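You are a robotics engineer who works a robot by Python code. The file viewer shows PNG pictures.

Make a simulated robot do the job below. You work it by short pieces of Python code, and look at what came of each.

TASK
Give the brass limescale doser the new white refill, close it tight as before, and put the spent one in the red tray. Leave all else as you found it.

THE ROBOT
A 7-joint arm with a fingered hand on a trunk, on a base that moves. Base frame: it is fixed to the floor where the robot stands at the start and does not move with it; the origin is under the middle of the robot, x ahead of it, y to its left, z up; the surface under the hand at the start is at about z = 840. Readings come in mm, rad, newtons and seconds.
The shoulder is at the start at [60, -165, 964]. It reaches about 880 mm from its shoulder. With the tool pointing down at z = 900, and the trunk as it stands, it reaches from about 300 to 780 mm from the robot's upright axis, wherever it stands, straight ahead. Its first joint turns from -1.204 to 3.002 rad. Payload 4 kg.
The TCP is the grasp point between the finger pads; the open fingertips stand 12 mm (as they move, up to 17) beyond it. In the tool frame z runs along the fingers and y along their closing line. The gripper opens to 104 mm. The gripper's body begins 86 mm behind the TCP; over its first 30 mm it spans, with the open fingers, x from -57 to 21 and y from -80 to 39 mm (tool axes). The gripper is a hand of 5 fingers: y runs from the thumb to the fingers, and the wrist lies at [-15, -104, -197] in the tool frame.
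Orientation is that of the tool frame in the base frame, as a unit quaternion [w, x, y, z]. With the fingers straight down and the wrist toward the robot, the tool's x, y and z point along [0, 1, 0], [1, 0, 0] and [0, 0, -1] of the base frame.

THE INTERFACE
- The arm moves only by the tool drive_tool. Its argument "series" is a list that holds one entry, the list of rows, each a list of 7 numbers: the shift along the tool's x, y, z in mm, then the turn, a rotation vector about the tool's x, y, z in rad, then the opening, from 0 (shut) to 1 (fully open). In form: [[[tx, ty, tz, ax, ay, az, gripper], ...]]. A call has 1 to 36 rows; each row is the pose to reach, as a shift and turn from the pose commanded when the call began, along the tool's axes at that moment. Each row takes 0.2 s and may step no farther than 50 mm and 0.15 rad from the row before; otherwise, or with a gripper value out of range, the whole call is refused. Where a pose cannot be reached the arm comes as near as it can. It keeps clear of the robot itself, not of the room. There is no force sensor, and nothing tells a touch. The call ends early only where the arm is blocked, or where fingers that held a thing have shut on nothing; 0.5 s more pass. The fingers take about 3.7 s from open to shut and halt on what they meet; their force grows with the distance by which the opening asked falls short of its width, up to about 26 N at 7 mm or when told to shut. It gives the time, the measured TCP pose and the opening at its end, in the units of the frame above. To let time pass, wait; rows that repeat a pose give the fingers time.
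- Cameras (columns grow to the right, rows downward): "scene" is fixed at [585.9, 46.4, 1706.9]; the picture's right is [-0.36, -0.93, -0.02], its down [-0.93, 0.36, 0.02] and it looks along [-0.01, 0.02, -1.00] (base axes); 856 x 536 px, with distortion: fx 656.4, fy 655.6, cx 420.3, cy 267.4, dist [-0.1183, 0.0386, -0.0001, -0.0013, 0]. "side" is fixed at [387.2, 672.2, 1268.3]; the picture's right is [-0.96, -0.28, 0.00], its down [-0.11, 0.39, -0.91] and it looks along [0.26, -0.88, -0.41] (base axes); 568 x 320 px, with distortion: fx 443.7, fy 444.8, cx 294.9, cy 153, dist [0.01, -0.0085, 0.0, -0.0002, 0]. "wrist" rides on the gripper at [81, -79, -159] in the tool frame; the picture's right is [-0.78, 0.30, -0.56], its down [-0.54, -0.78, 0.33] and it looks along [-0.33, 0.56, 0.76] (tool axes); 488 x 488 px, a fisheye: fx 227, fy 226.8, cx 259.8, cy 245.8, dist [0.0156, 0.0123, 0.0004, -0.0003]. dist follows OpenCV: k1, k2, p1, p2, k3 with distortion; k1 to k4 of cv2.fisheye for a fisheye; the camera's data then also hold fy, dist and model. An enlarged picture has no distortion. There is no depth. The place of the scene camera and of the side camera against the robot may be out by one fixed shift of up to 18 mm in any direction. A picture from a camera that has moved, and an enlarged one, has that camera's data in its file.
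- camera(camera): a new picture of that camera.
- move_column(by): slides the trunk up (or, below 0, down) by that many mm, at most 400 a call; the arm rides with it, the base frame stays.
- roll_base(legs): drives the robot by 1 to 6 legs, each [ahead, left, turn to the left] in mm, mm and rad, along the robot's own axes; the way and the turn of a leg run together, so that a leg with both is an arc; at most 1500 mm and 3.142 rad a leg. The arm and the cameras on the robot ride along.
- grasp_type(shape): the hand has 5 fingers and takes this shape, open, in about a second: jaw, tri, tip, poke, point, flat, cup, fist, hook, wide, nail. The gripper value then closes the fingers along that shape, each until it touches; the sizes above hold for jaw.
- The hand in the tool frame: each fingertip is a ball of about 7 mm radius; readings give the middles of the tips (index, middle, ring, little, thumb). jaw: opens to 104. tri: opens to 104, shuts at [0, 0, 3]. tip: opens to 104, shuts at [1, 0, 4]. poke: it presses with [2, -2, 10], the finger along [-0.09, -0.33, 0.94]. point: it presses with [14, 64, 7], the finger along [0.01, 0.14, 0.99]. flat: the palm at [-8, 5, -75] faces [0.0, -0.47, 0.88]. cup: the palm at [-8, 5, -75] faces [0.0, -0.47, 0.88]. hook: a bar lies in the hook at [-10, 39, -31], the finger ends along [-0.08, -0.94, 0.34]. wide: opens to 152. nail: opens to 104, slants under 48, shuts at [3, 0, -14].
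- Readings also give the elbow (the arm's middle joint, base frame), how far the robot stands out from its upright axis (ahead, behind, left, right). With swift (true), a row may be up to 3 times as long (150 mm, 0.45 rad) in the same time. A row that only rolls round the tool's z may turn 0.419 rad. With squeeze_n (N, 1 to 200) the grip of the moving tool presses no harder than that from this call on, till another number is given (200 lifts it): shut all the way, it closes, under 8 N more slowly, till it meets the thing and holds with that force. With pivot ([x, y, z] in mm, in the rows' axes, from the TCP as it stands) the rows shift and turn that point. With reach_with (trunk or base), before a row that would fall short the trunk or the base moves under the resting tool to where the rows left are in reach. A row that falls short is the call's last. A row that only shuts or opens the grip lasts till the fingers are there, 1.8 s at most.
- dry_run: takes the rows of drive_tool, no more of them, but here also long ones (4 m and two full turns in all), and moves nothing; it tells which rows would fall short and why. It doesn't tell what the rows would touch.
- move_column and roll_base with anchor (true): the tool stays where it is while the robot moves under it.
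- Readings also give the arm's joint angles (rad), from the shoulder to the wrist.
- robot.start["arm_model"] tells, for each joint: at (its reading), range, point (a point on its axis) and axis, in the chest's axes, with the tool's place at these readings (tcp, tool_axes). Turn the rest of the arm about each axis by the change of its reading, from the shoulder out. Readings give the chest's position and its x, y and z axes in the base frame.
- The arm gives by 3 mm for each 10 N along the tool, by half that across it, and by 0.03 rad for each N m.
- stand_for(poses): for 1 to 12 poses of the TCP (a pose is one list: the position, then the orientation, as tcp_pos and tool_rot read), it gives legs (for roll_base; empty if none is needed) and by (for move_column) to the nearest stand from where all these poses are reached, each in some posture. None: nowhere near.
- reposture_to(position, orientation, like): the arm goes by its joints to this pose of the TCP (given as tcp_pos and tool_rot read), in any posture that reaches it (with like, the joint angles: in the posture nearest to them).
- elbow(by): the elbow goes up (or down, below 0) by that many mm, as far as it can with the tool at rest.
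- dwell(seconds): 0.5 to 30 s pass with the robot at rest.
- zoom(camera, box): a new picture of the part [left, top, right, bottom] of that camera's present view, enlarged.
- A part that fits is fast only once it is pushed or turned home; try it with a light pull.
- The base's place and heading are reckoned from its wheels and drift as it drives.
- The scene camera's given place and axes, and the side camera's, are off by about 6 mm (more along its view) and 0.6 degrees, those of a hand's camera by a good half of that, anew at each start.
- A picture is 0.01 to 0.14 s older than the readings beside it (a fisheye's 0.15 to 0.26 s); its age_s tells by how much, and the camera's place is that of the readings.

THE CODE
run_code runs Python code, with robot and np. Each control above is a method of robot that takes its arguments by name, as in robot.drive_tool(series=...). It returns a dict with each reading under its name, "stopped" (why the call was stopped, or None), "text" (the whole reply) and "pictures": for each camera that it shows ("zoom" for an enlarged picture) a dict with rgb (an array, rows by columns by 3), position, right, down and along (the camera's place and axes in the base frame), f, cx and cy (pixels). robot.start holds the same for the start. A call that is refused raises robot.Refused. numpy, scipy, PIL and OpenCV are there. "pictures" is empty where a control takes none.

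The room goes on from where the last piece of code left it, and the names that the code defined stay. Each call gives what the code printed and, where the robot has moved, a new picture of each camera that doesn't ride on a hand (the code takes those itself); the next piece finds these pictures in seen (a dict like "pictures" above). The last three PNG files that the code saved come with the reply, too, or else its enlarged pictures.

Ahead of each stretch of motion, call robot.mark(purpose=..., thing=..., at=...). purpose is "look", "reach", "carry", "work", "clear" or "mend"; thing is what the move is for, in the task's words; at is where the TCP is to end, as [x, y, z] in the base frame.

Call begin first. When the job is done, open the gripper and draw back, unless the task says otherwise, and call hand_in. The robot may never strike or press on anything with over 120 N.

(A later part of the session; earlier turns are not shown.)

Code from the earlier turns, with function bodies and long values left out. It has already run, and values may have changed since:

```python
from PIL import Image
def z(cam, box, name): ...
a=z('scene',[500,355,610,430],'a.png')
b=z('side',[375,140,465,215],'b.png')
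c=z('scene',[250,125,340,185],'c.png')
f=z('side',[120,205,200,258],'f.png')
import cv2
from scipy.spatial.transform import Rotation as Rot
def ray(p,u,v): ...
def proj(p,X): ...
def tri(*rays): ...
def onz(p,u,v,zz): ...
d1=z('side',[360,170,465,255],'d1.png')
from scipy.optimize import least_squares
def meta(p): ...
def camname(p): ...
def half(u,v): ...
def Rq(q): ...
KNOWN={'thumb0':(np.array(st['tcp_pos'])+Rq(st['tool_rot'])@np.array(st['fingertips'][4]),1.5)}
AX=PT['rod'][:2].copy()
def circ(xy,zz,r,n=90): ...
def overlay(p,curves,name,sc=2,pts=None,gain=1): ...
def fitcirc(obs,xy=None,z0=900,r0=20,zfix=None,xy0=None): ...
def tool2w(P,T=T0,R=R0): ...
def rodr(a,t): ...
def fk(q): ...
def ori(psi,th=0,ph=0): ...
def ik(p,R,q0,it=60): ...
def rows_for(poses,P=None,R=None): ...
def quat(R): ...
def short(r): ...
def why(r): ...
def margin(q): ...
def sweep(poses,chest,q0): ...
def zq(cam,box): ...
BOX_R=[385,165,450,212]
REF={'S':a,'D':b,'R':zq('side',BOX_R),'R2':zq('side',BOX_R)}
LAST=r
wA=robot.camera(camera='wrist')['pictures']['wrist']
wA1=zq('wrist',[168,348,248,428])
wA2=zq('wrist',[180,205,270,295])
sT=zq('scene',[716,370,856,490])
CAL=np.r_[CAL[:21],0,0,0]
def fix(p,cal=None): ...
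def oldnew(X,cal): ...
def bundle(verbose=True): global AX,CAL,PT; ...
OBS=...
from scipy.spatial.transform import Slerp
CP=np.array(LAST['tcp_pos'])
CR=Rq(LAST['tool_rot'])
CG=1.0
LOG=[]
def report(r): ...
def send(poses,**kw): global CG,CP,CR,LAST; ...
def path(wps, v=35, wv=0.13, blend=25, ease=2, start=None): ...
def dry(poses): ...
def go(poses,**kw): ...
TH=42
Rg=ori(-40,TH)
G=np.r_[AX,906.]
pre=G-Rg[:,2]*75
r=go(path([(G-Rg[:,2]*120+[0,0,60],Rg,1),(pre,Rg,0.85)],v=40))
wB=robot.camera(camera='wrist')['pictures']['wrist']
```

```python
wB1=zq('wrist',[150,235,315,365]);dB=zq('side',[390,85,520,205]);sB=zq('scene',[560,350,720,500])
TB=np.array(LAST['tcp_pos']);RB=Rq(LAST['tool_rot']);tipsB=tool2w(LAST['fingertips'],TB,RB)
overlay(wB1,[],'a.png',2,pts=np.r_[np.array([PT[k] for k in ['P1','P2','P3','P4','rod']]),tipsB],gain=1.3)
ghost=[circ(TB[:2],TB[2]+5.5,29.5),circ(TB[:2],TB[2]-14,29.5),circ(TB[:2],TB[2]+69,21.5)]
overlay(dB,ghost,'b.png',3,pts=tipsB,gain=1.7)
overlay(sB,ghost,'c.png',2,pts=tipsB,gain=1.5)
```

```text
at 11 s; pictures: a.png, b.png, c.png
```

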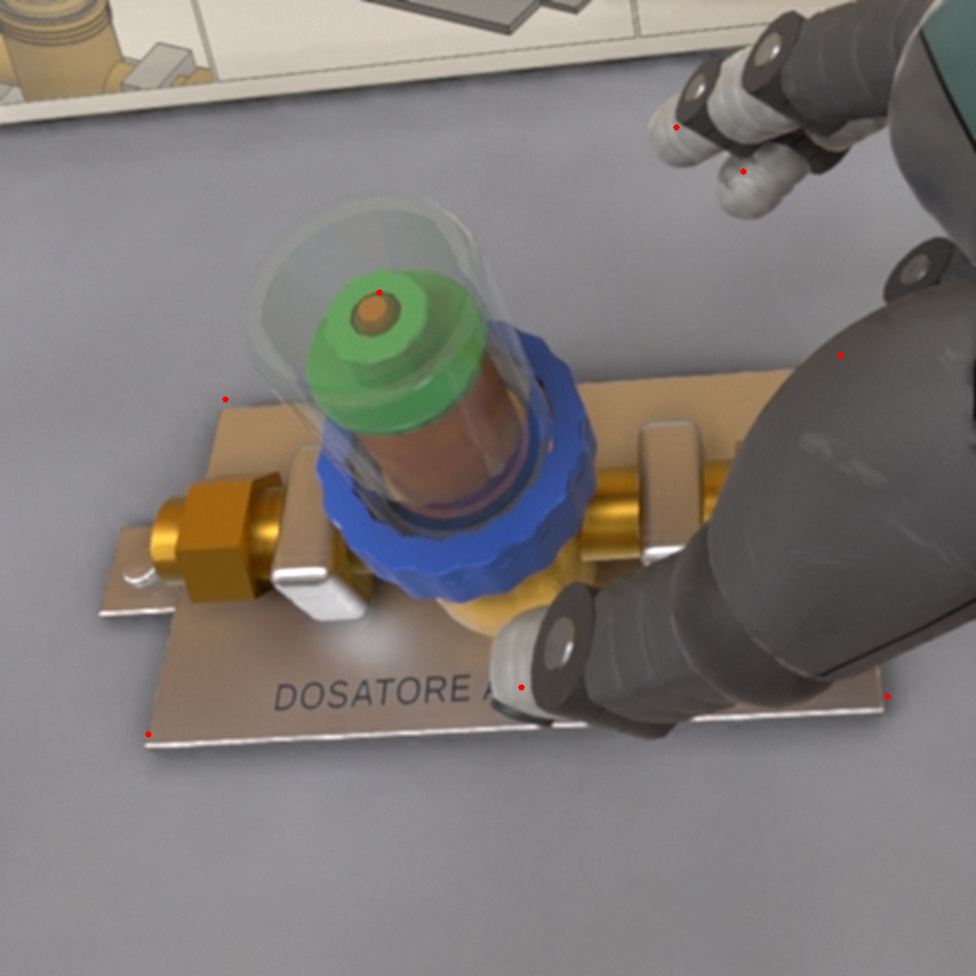

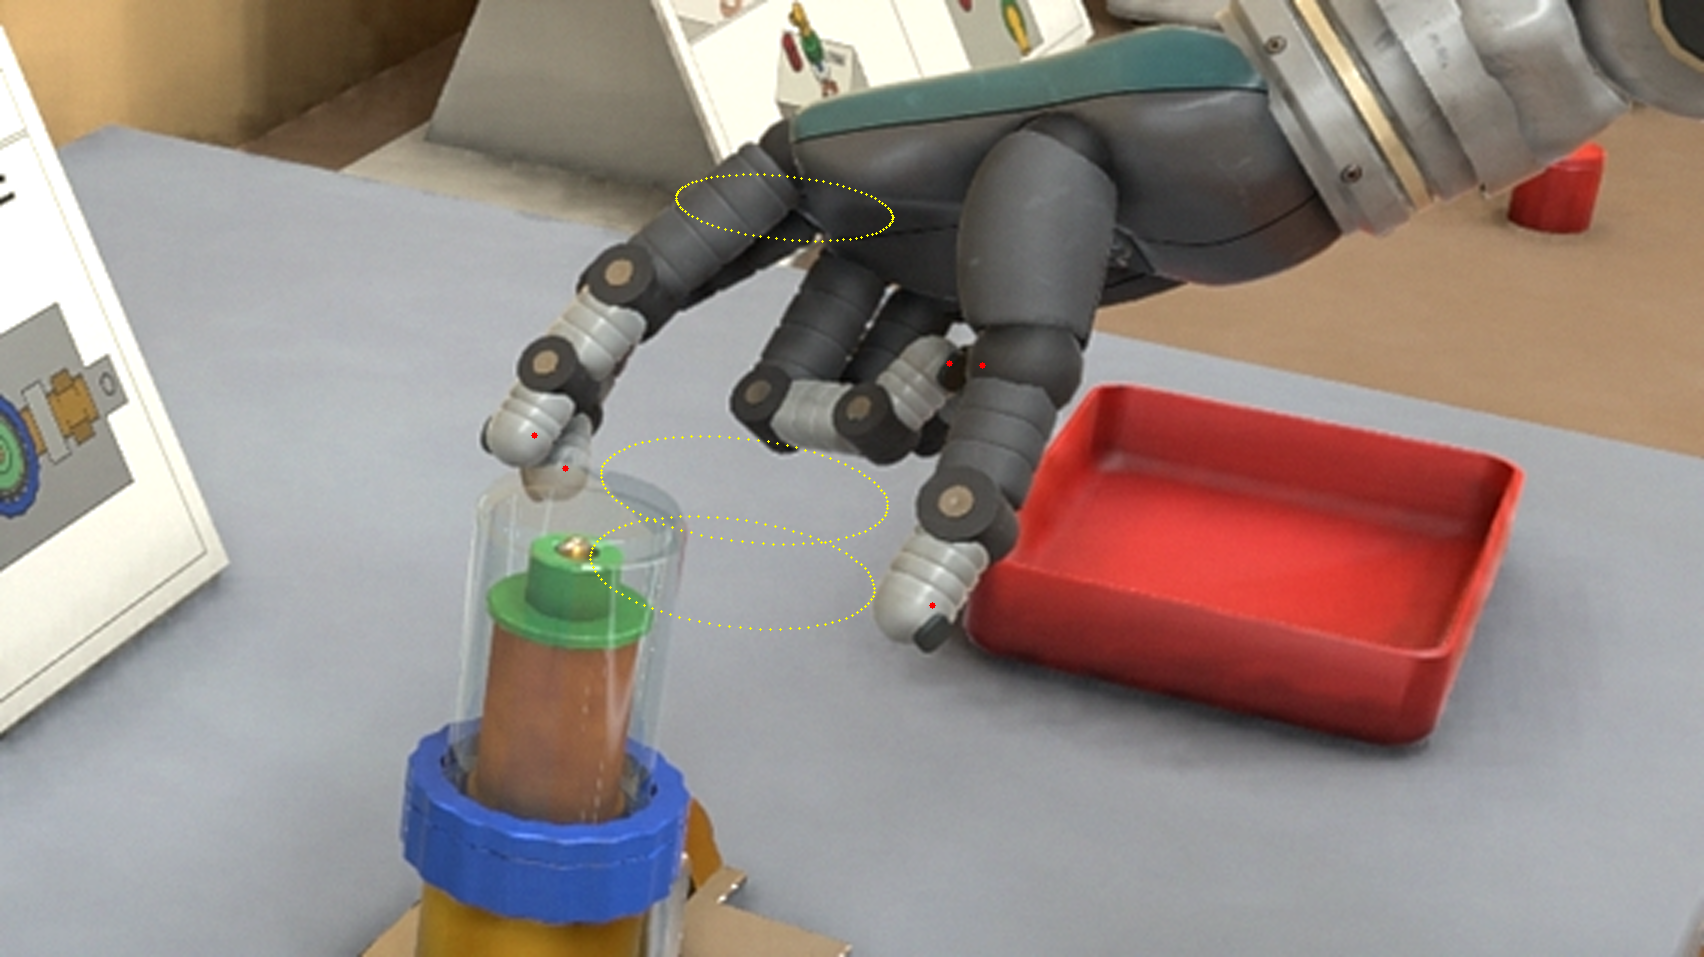

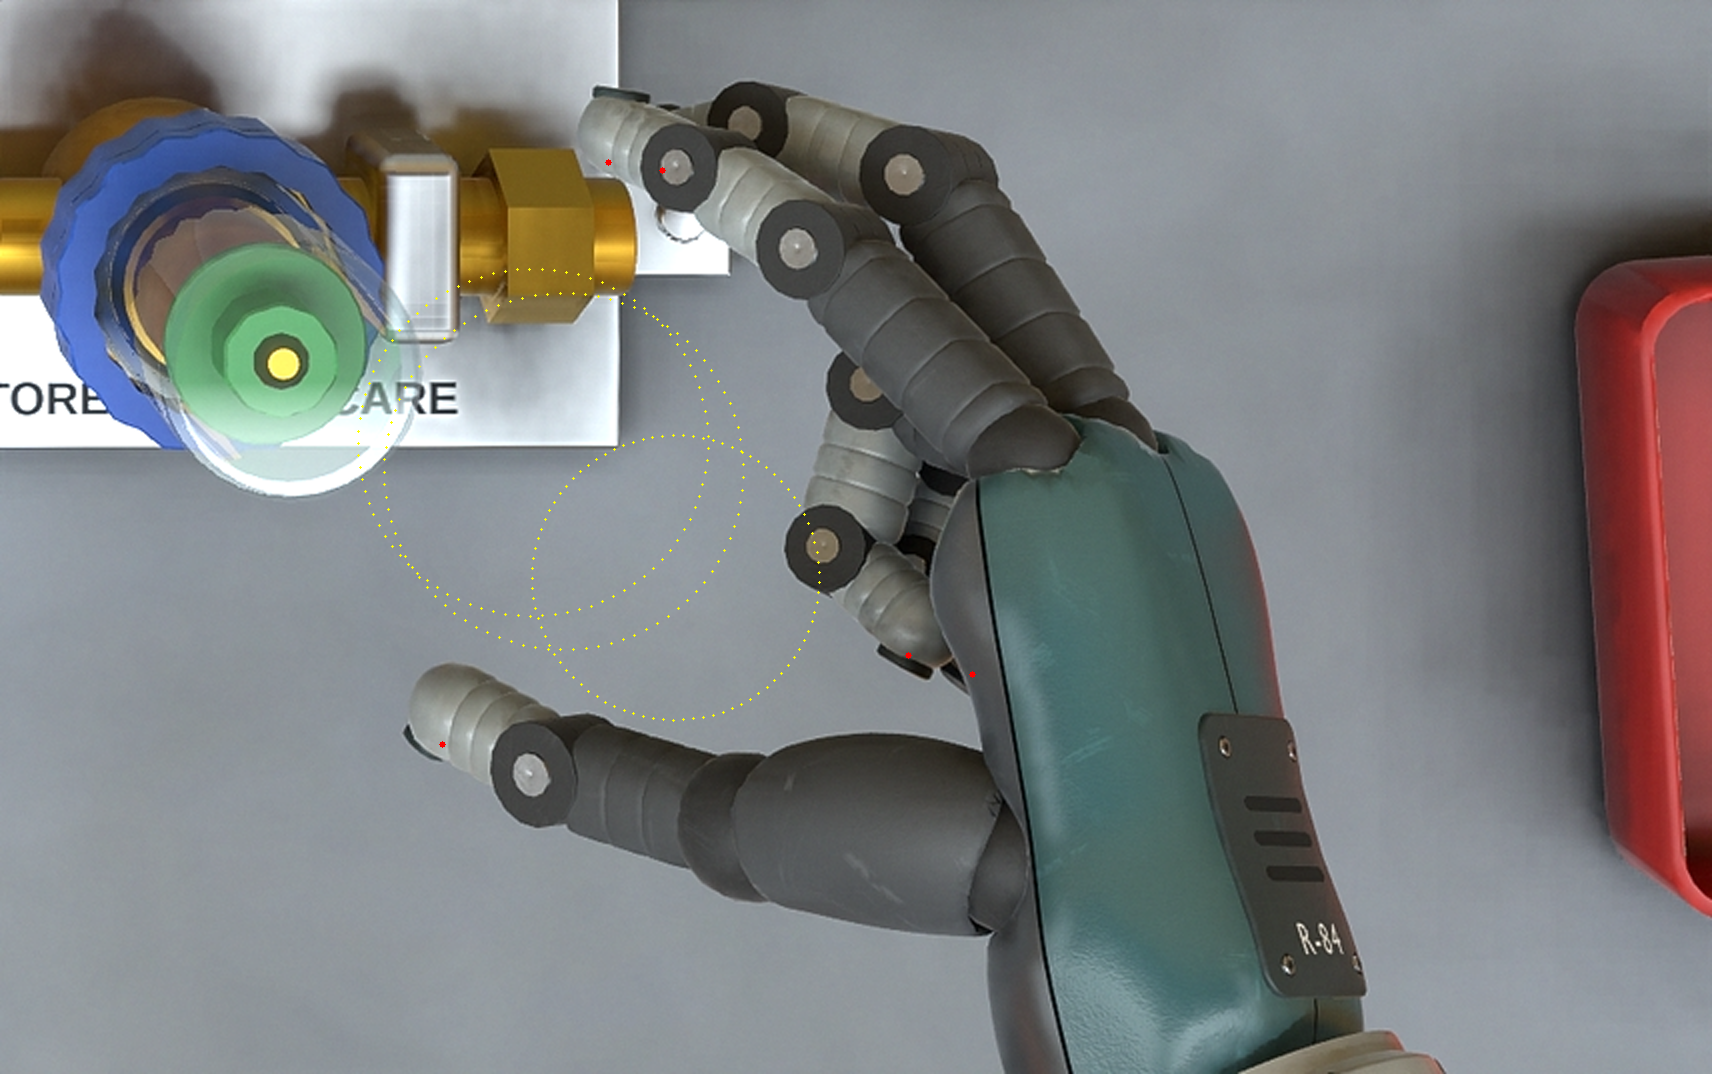

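```python
def third(u,v): return ((u+.5)/3-.5,(v+.5)/3-.5)
OBS+=[('P1',wB1,half(222,407)),('P2',wB1,half(146,744)),('P3',wB1,half(884,708)),('rod',wB1,half(373,309)),
('iPIP',wB1,half(768,49)),('iPIP',dB,third(619,272)),('iPIP',sB,half(798,247)),
('iDIP',wB1,half(697,91)),('iDIP',dB,third(545,362)),('iDIP',sB,half(677,167)),
('tIP',wB1,half(560,642)),('tIP',dB,third(953,500)),('tIP',sB,half(531,773)),
('rDIP',wB1,half(915,269)),('rDIP',dB,third(859,408)),('rDIP',sB,half(822,545)),
('thumbB',dB,third(913,604)),('thumbB',sB,half(453,707)),('indexB',dB,third(521,432)),('indexB',sB,half(618,133))]
KNOWN['thumbB']=(tipsB[4],1.0);KNOWN['indexB']=(tipsB[0],1.0)
bundle()
for k_ in ['thumbB','indexB','iPIP','iDIP','tIP','rDIP']: print(k_,RB.T@(PT[k_]-TB))
overlay(wB1,[],'a.png',2,pts=np.r_[np.array([PT[k] for k in ['P1','P2','P3','P4','rod']]),tipsB],gain=1.3)
overlay(dB,ghost,'b.png',2,pts=tipsB,gain=1.7)
overlay(sB,ghost,'c.png',1,pts=tipsB,gain=1.5)
```

```text
P1 wrist 0.83; P3 scene 0.59; P3 side 0.56; rod scene 0.88; rod side 0.87; ref side 0.53; B1 scene 0.94; B1 side 1.35; B1 wrist 2.31; B3 scene 1.1; B3 wrist 0.77; P1 wrist 0.56; rod wrist 0.55; ref wrist 0.59; P1 wrist 0.83; P2 wrist 0.65; P3 wrist 1.34; rod wrist 1.76; iPIP wrist 3.35; iPIP side 2.39; iPIP scene 1.42; iDIP wrist 3.05; iDIP side 2.29; iDIP scene 1.15; tIP wrist 1.16; tIP side 0.89; tIP scene 0.55; rDIP wrist 9.07; rDIP side 6.15; rDIP scene 4.08; 
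cost 789.8027291685664 CAL [-9.48 -7.13 -4.65 -0.17  0.85 13.12 -5.87 -1.03 -1.96  0.65 -4.32 -1.63 -4.17 -2.58 -3.35 -1.08  3.46 -2.11  7.22 -3.51  0.38 -0.27  2.38 -1.04]
P1 [439.46  37.2  847.14] [0.72 0.74 0.78]
ref [751.47 159.26 882.76] [1.42 1.32 1.02]
rod [366.88 -29.39 967.54] [0.64 0.67 0.69]
thumbB [  0.44 -49.02   2.92]
indexB [ 9.44 50.31  4.44]
iPIP [ 16.47  44.34 -34.15]
iDIP [15.06 48.53 -9.62]
tIP [  9.22 -50.17 -18.11]
rDIP [-15.33   3.94 -40.67]
at 11 s; pictures: a.png, b.png, c.png
```

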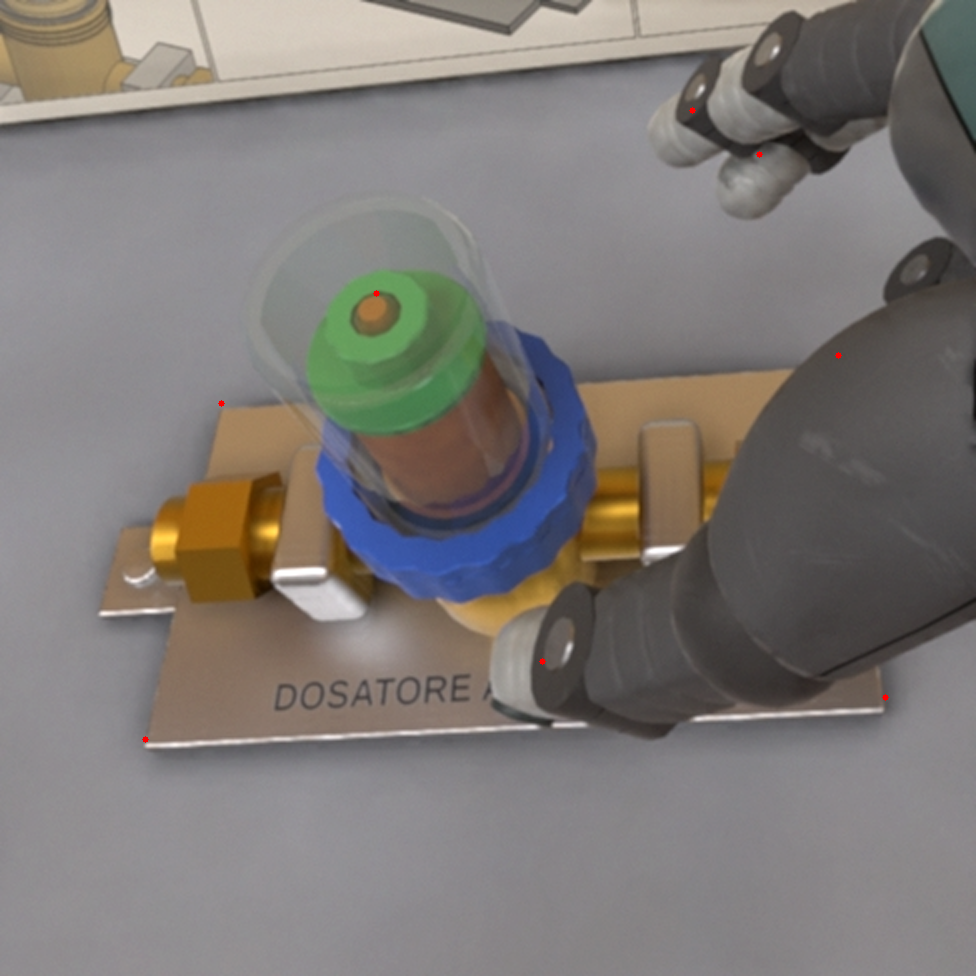

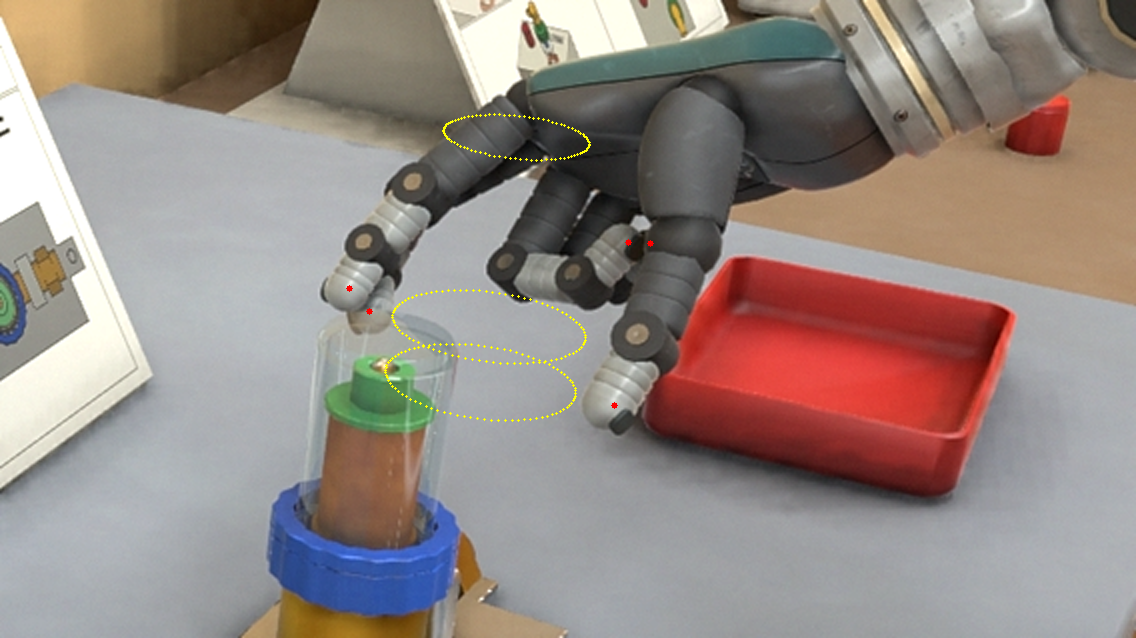

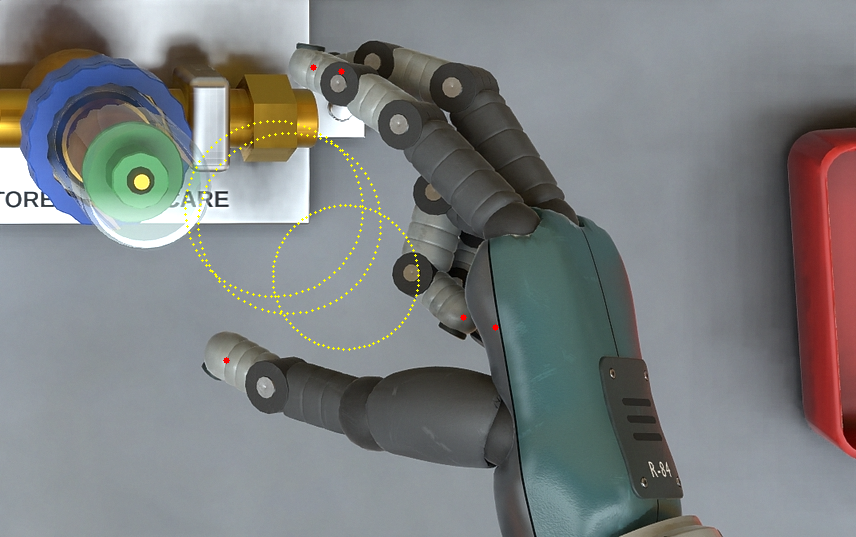

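```python
OBS=[o for o in OBS if not (o[0]=='rDIP' and o[1] is wB1)]
OBS+=[('rPIP',wB1,half(915,269)),('rPIP',dB,third(758,392))]
bundle()
for k_ in ['thumbB','indexB','iPIP','iDIP','tIP','rDIP','rPIP']: print(k_,RB.T@(PT[k_]-TB))
def dims():
    print('ring top',fitcirc([(a,[(228,270),(398,101),(566,250),(280,395),(272,155)]),(d1,[half(600,151),half(470,85),half(735,110),half(520,135)])])[0])
    print('ring bot',fitcirc([(d1,[half(600,230),half(463,160),half(680,224),half(520,210)])],AX)[0])
    print('cup top',fitcirc([(a,[(470,476),(604,345),(567,440),(380,440)]),(b,[(290,14),(232,38),(344,48)])],z0=980)[0])
    print('flange top',fitcirc([(a,[(343,320),(447,216),(549,320),(447,421)]),(b,[(238,85),(326,93),(282,107)])],z0=955)[0])
    print('knob top',fitcirc([(a,[(403,335),(460,280),(518,335),(460,394)]),(b,[(261,58),(310,62),(285,70)])],z0=965)[0])
    print('ref top',fitcirc([(c,[(305,258),(409,154),(514,258),(409,363)]),(f,[(214,108),(331,92),(272,132),(272,70)])],z0=880,xy0=[760,158])[0])
    print('ref bot',fitcirc([(c,[(466,401),(566,300),(536,372)]),(f,[(236,245),(349,225),(285,263)])],z0=840,xy0=[760,158])[0])
dims()
```

```text
P1 wrist 0.65; B1 scene 0.81; B1 side 1.05; B1 wrist 2.75; B2 scene 0.82; B2 side 0.78; B3 scene 0.99; B3 side 1.58; B3 wrist 1.1; P1 wrist 0.51; P3 wrist 0.56; iPIP wrist 0.77; iDIP wrist 0.73; iDIP side 0.57; tIP wrist 0.99; tIP scene 0.84; thumbB scene 0.51; 
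cost 41.71771645600736 CAL [-6.75  5.86 -0.04  0.83  1.18  6.14 -0.04  5.98  1.89 -0.91 -1.72 -4.31 -1.49  1.18  1.21 -0.52 -2.75 -6.73  1.45 -0.07 -0.74  0.45 -1.12 -5.01]
P1 [442.02  37.23 844.81] [0.73 0.74 0.78]
ref [759.7  158.85 881.74] [1.44 1.33 1.02]
rod [367.87 -29.82 968.08] [0.64 0.67 0.69]
thumbB [  0.1  -49.94   3.31]
indexB [ 8.92 50.88  4.03]
iPIP [ 17.36  45.5  -36.24]
iDIP [ 15.67  49.96 -11.21]
tIP [  9.04 -50.09 -18.34]
rDIP [-19.22  -1.11 -38.03]
rPIP [-23.53  26.18 -34.48]
ring top [913.04  29.44 367.78 -29.4 ]
ring bot [893.49  29.28]
cup top [976.32  21.77 368.9  -30.04]
flange top [953.21  16.93 367.77 -30.08]
knob top [965.64   9.31 367.66 -29.86]
ref top [881.33  15.09 759.51 158.89]
ref bot [839.83  14.86 759.48 158.81]
at 11 s; pictures: none, as the robot has not moved
```

```python
CP=CP+[-0.5,1.5,0.4];CR=Rot.from_rotvec([-0.7e-3,0,-3.5e-3]).as_matrix()@CR;LOG.clear()
GP=np.array([0,0,3.6])
def ringpose(ps,zz,gv,ax=None):
    R=ori(ps,TH);return (np.r_[AX if ax is None else ax,zz]-R@GP,R,gv)
def mark(pu,th,at): robot.mark(purpose=pu,thing=th,at=[round(float(x),1) for x in at])
ZR=903.7
g0=ringpose(-40,ZR,0.74)
mark('reach','blue ring of the limescale doser',g0[0])
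r=go(path([g0],v=25)+[(g0[0],g0[1],0.45)])
def look(wbox=[170,215,330,375],sbox=[490,335,650,455],dbox=[365,125,485,225],curves=[],pts=None,gain=1.4):
    global Wp,Sp,Dp
    Wp=zq('wrist',wbox);Sp=zq('scene',sbox);Dp=zq('side',dbox)
    overlay(Wp,curves,'a.png',2,pts=pts,gain=1.2);overlay(Sp,curves,'b.png',1,pts=pts,gain=gain);overlay(Dp,curves,'c.png',2,pts=pts,gain=gain+.2)
look(pts=np.array([PT[k] for k in ['P1','P2','P3','P4','rod']]))
```

```text
t 14.4 tcp [367.7 -32.2 908.4] dP [ 1.38 -0.54  2.02] dP tool [ 1.71  1.4  -1.19] dRot mrad [ 0.69  1.87 -0.24] w 50.1 stopped None
   q [1.895, 2.18, -2.292, 2.334, 0.726, -0.496, 1.463] elbow [-111.0, -128.2, 1114.1] chest z 1184.6
   tips [[8.3, 32.2, 3.7], [-8.7, 32.2, 3.9], [-25.1, -5.3, -64.6], [-37.1, -6.7, -69.7], [-0.3, -34.8, 2.4]]
    joints allow a turn about the tool's z of [2.094, -6.283]
at 14 s; pictures: scene, side, a.png, b.png, c.png
```

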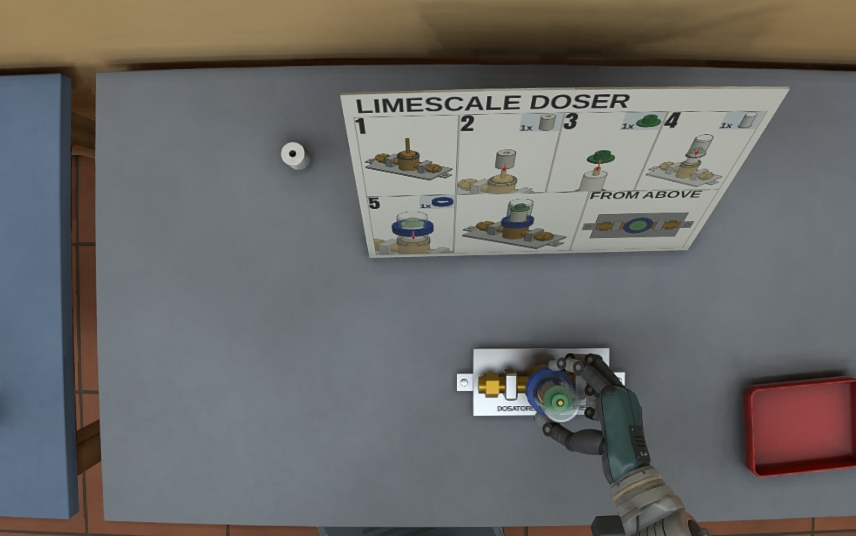

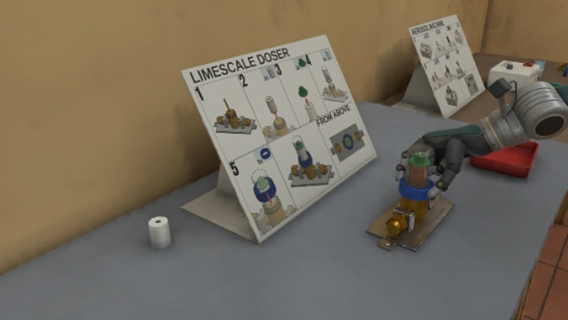

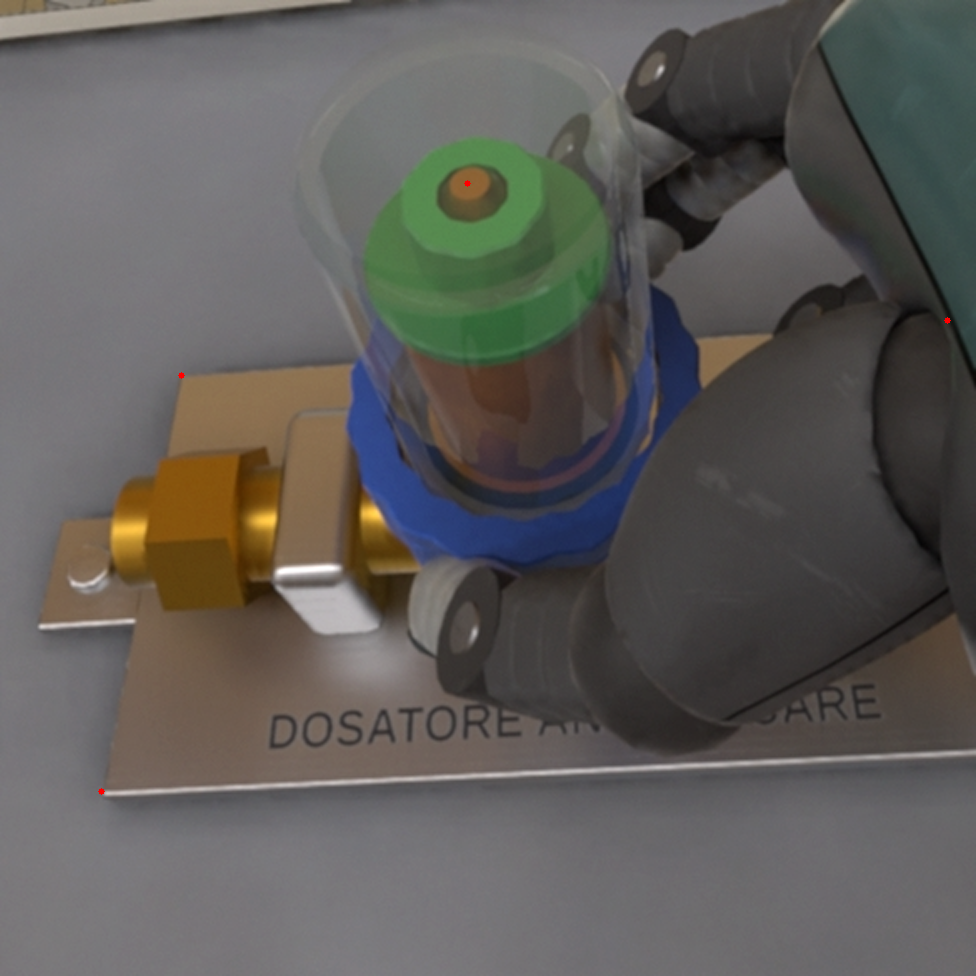

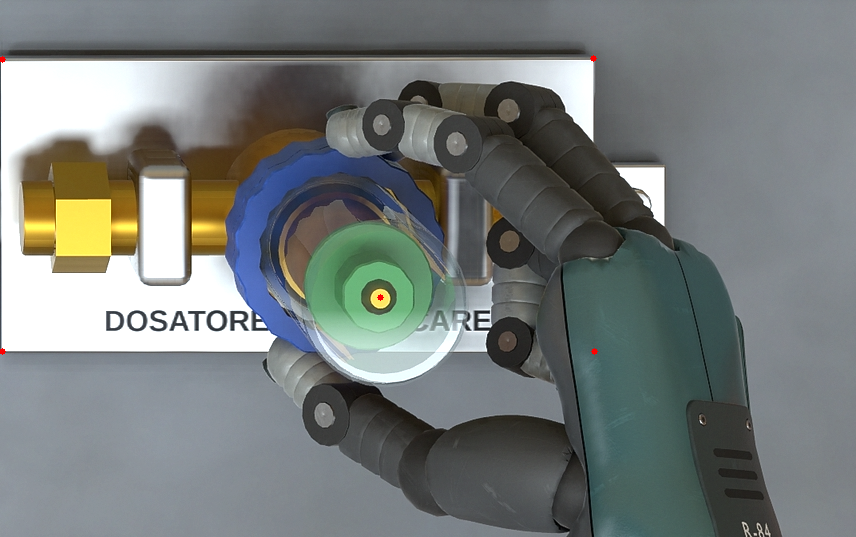

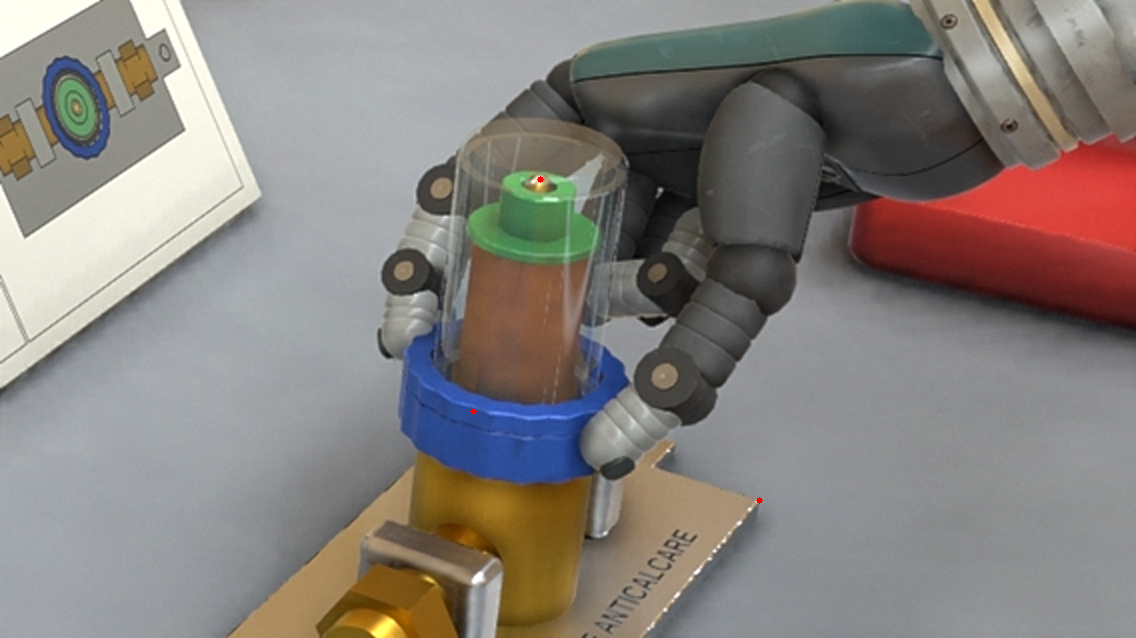

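```python
OBS+=[('P1',Wp,half(181,375)),('P2',Wp,half(102,793)),('rod',Wp,half(469,185))]
def ortho(p,xy,zz,half_=40,res=8):
    n=int(2*half_*res);xs=(np.arange(n)-n/2+.5)/res
    X,Y=np.meshgrid(xs,-xs)
    uv=proj(fix(p),np.c_[xy[0]+X.ravel(),xy[1]+Y.ravel(),np.full(n*n,zz)]).astype(np.float32)
    return cv2.remap(p['rgb'],uv[:,0].reshape(n,n),uv[:,1].reshape(n,n),cv2.INTER_CUBIC)
def edge(p,zz,angs,xy=None):
    xy=AX if xy is None else xy
    rs=np.arange(25,33,0.05);out=[]
    for t in np.radians(angs):
        uv=proj(fix(p),np.c_[xy[0]+rs*np.cos(t),xy[1]+rs*np.sin(t),np.full(len(rs),zz)]).astype(np.float32)
        v=cv2.remap(p['rgb'].astype(np.float32),uv[None,:,0].copy(),uv[None,:,1].copy(),cv2.INTER_LINEAR)[0]
        gr=np.linalg.norm(v[6:]-v[:-6],axis=1);out.append(rs[3+gr.argmax()])
    return np.array(out)
def phase(p,zz,a0=60,a1=170,N=20):
    an=np.arange(a0,a1,0.5);e=edge(p,zz,an);t=np.radians(an)
    A=np.c_[np.ones_like(t),np.cos(t),np.sin(t),np.cos(N*t),np.sin(N*t)]
    s=least_squares(lambda x:A@x-e,[29,0,0,0,0],loss='cauchy',f_scale=0.2).x
    return round(np.degrees(np.arctan2(s[4],s[3]))/N%(360/N),2),round(np.hypot(s[3],s[4]),2)
print([(N,phase(a,913,N=N)) for N in (16,18,20,22,24)])
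print([(N,phase(Sp,913,N=N,a1=135)) for N in (16,18,20,22,24)])
def arc(p0,p1,z0,z1,g0_,g1_=None,step=8.2,ease=2):
    n=int(np.ceil(abs(p1-p0)/step+ease));vel=np.minimum(1,np.minimum(np.arange(1,n+1),np.arange(n,0,-1))/(ease+1));ts=np.cumsum(vel)/vel.sum()
    g1_=g0_ if g1_ is None else g1_
    return [ringpose(p0+(p1-p0)*t,z0+(z1-z0)*t,g0_+(g1_-g0_)*t) for t in ts]
A_=arc(-40,5,ZR,ZR,0.3,step=5)
mark('work','blue ring of the limescale doser',A_[-1][0])
r=go([(CP,CR,0.3)]+A_)
look(pts=np.array([PT[k] for k in ['P1','P2','P3','P4','rod']]))
print([(N,phase(Sp,913,N=N,a0=70,a1=170)) for N in (16,18,20,22,24)])
```

```text
[(16, (np.float64(4.56), np.float64(0.43))), (18, (np.float64(17.47), np.float64(0.18))), (20, (np.float64(16.44), np.float64(0.38))), (22, (np.float64(5.43), np.float64(0.38))), (24, (np.float64(14.62), np.float64(0.24)))]
[(16, (np.float64(2.17), np.float64(0.42))), (18, (np.float64(10.16), np.float64(0.26))), (20, (np.float64(15.96), np.float64(0.23))), (22, (np.float64(5.17), np.float64(0.33))), (24, (np.float64(13.73), np.float64(0.23)))]
t 17.5 tcp [370.  -33.3 908.1] dP [ 1.92 -1.08  1.72] dP tool [ 0.23  1.82 -2.12] dRot mrad [4.05 0.13 3.63] w 44.2 stopped None
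   q [1.829, 1.88, -2.178, 1.876, 2.351, -0.75, -0.365] elbow [-23.8, -174.3, 1149.9] chest z 1182.5
   tips [[8.4, 31.6, 4.2], [-8.0, 31.9, 4.6], [-25.0, -3.9, -64.9], [-36.7, -4.9, -70.1], [1.5, -32.6, 2.7]]
    joints allow a turn about the tool's z of [3.316, -0.524]
[(16, (np.float64(9.03), np.float64(0.4))), (18, (np.float64(2.85), np.float64(0.37))), (20, (np.float64(15.72), np.float64(0.28))), (22, (np.float64(8.55), np.float64(0.37))), (24, (np.float64(3.1), np.float64(0.24)))]
at 17 s; pictures: scene, side, a.png, b.png, c.png
```

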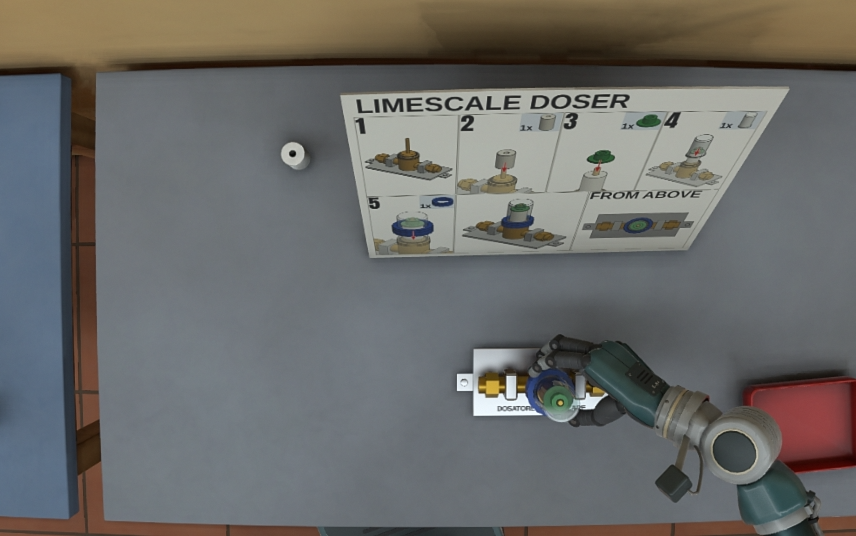

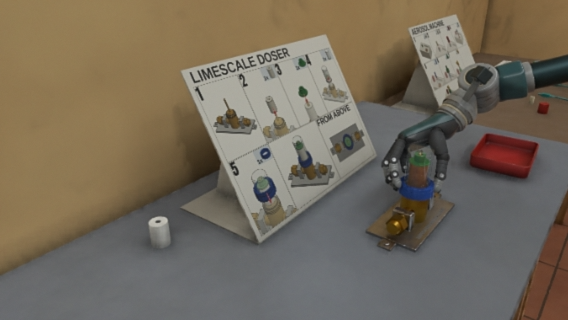

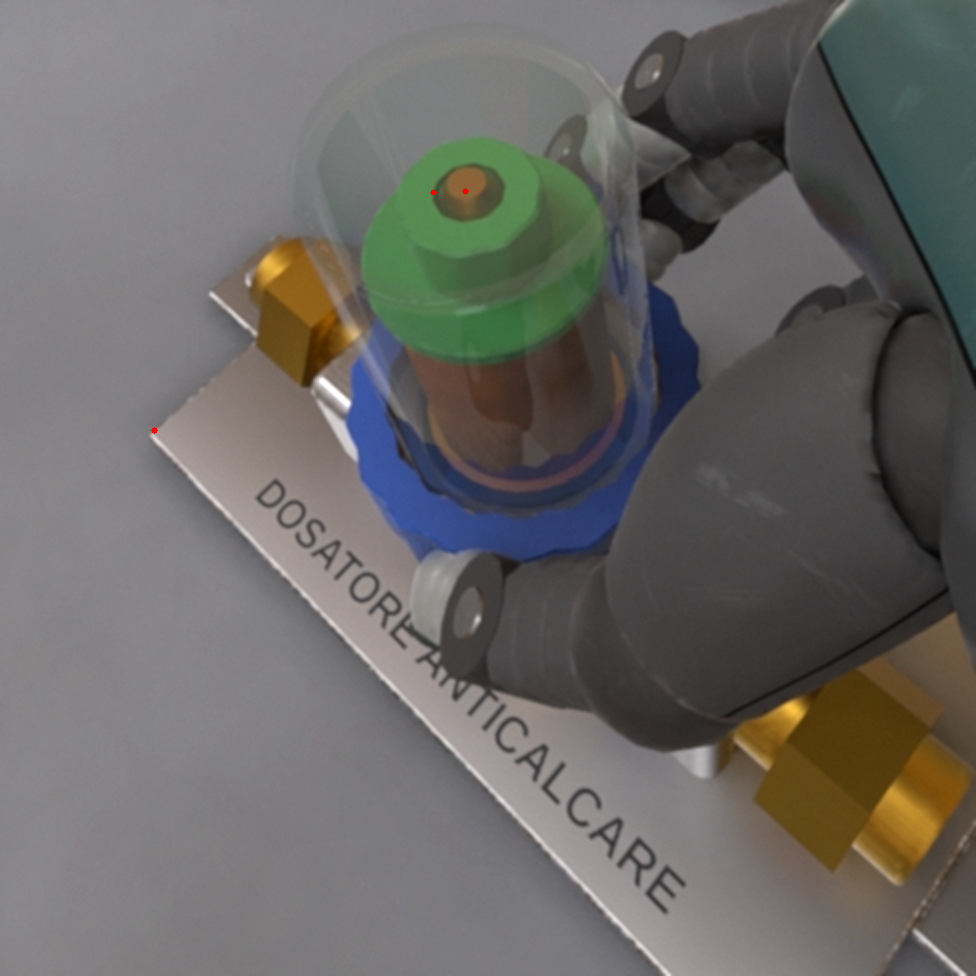

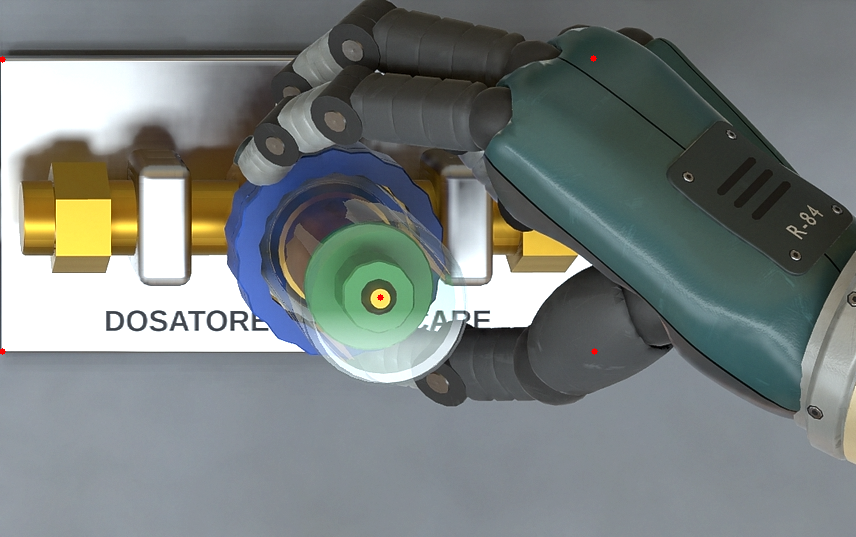

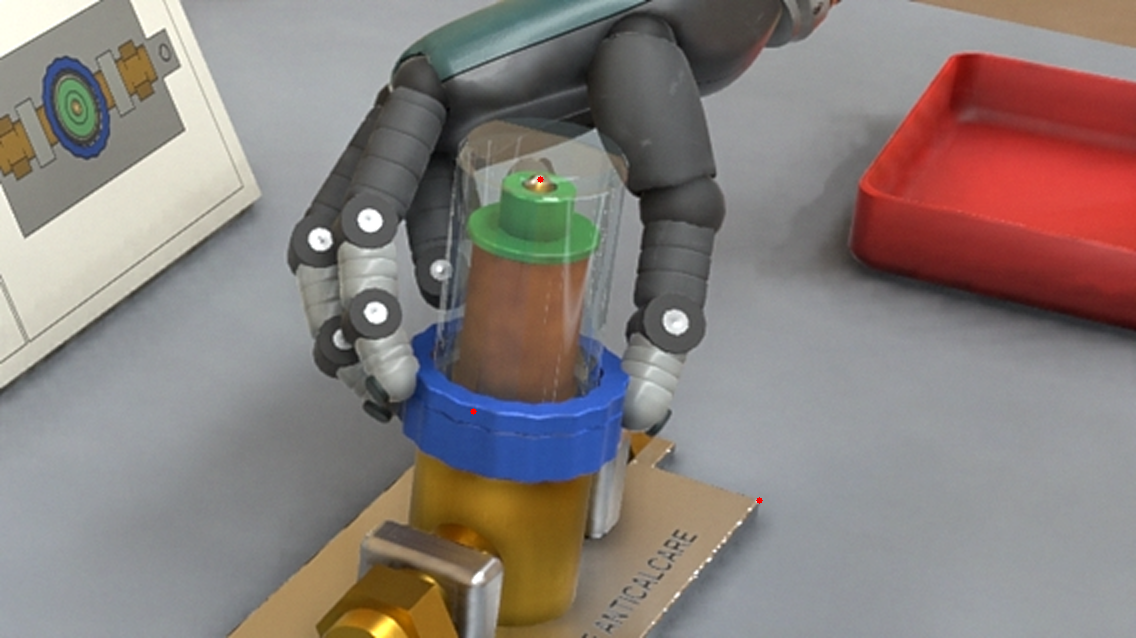

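```python
OBS+=[('P2',Wp,half(152,435)),('rod',Wp,half(466,184))]
HIST={45:(Wp,Sp,Dp,zq('side',BOX_R))}
A_=arc(5,110,ZR,ZR,0.3)
mark('work','blue ring of the limescale doser',A_[-1][0])
r=go(A_)
look(pts=np.array([PT[k] for k in ['P1','P2','P3','P4','rod']]))
HIST[150]=(Wp,Sp,Dp,zq('side',BOX_R))
def unwrap(p,a0=20,a1=160,z0=885,z1=925,rr=29.2,xy=None):
    xy=AX if xy is None else xy
    t,zz=np.meshgrid(np.radians(np.arange(a0,a1,1/7)),np.arange(z1,z0,-0.125))
    uv=proj(fix(p),np.c_[xy[0]+rr*np.cos(t.ravel()),xy[1]+rr*np.sin(t.ravel()),zz.ravel()]).astype(np.float32)
    return cv2.remap(p['rgb'],uv[:,0].reshape(t.shape),uv[:,1].reshape(t.shape),cv2.INTER_CUBIC)
def ringbot(p):
    U=unwrap(p,50,130,z0=880,z1=905).astype(float);bl=U[...,2]-U[...,0]
    zz=905-0.125*(bl>5).sum(0);return np.round(np.percentile(zz,[25,50,75]),2)
ims=[REF['R'],HIST[45][3],HIST[150][3]]
print([ringbot(p) for p in ims])
Image.fromarray(np.clip(np.vstack([unwrap(p) for p in ims])*1.8,0,255).astype(np.uint8)).save('u.png')
```

```text
t 21.1 tcp [371.  -29.7 908.4] dP [ 0.86 -0.71  2.02] dP tool [ 0.93 -0.96 -1.89] dRot mrad [ 3.84 -0.78  2.84] w 43.8 stopped None
   q [1.682, 0.986, -2.194, 1.309, 2.374, -1.822, -1.508] elbow [256.0, -119.8, 1195.8] chest z 1183.6
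   tips [[8.4, 31.6, 4.2], [-8.0, 31.9, 4.6], [-25.0, -3.9, -64.9], [-36.7, -4.9, -70.1], [1.5, -32.6, 2.7]]
    joints allow a turn about the tool's z of [3.84, -0.524]
[array([893.25, 893.5 , 893.62]), array([893.75, 893.88, 894.  ]), array([899.88, 903.12, 905.  ])]
at 21 s; pictures: scene, side, b.png, c.png, u.png
```

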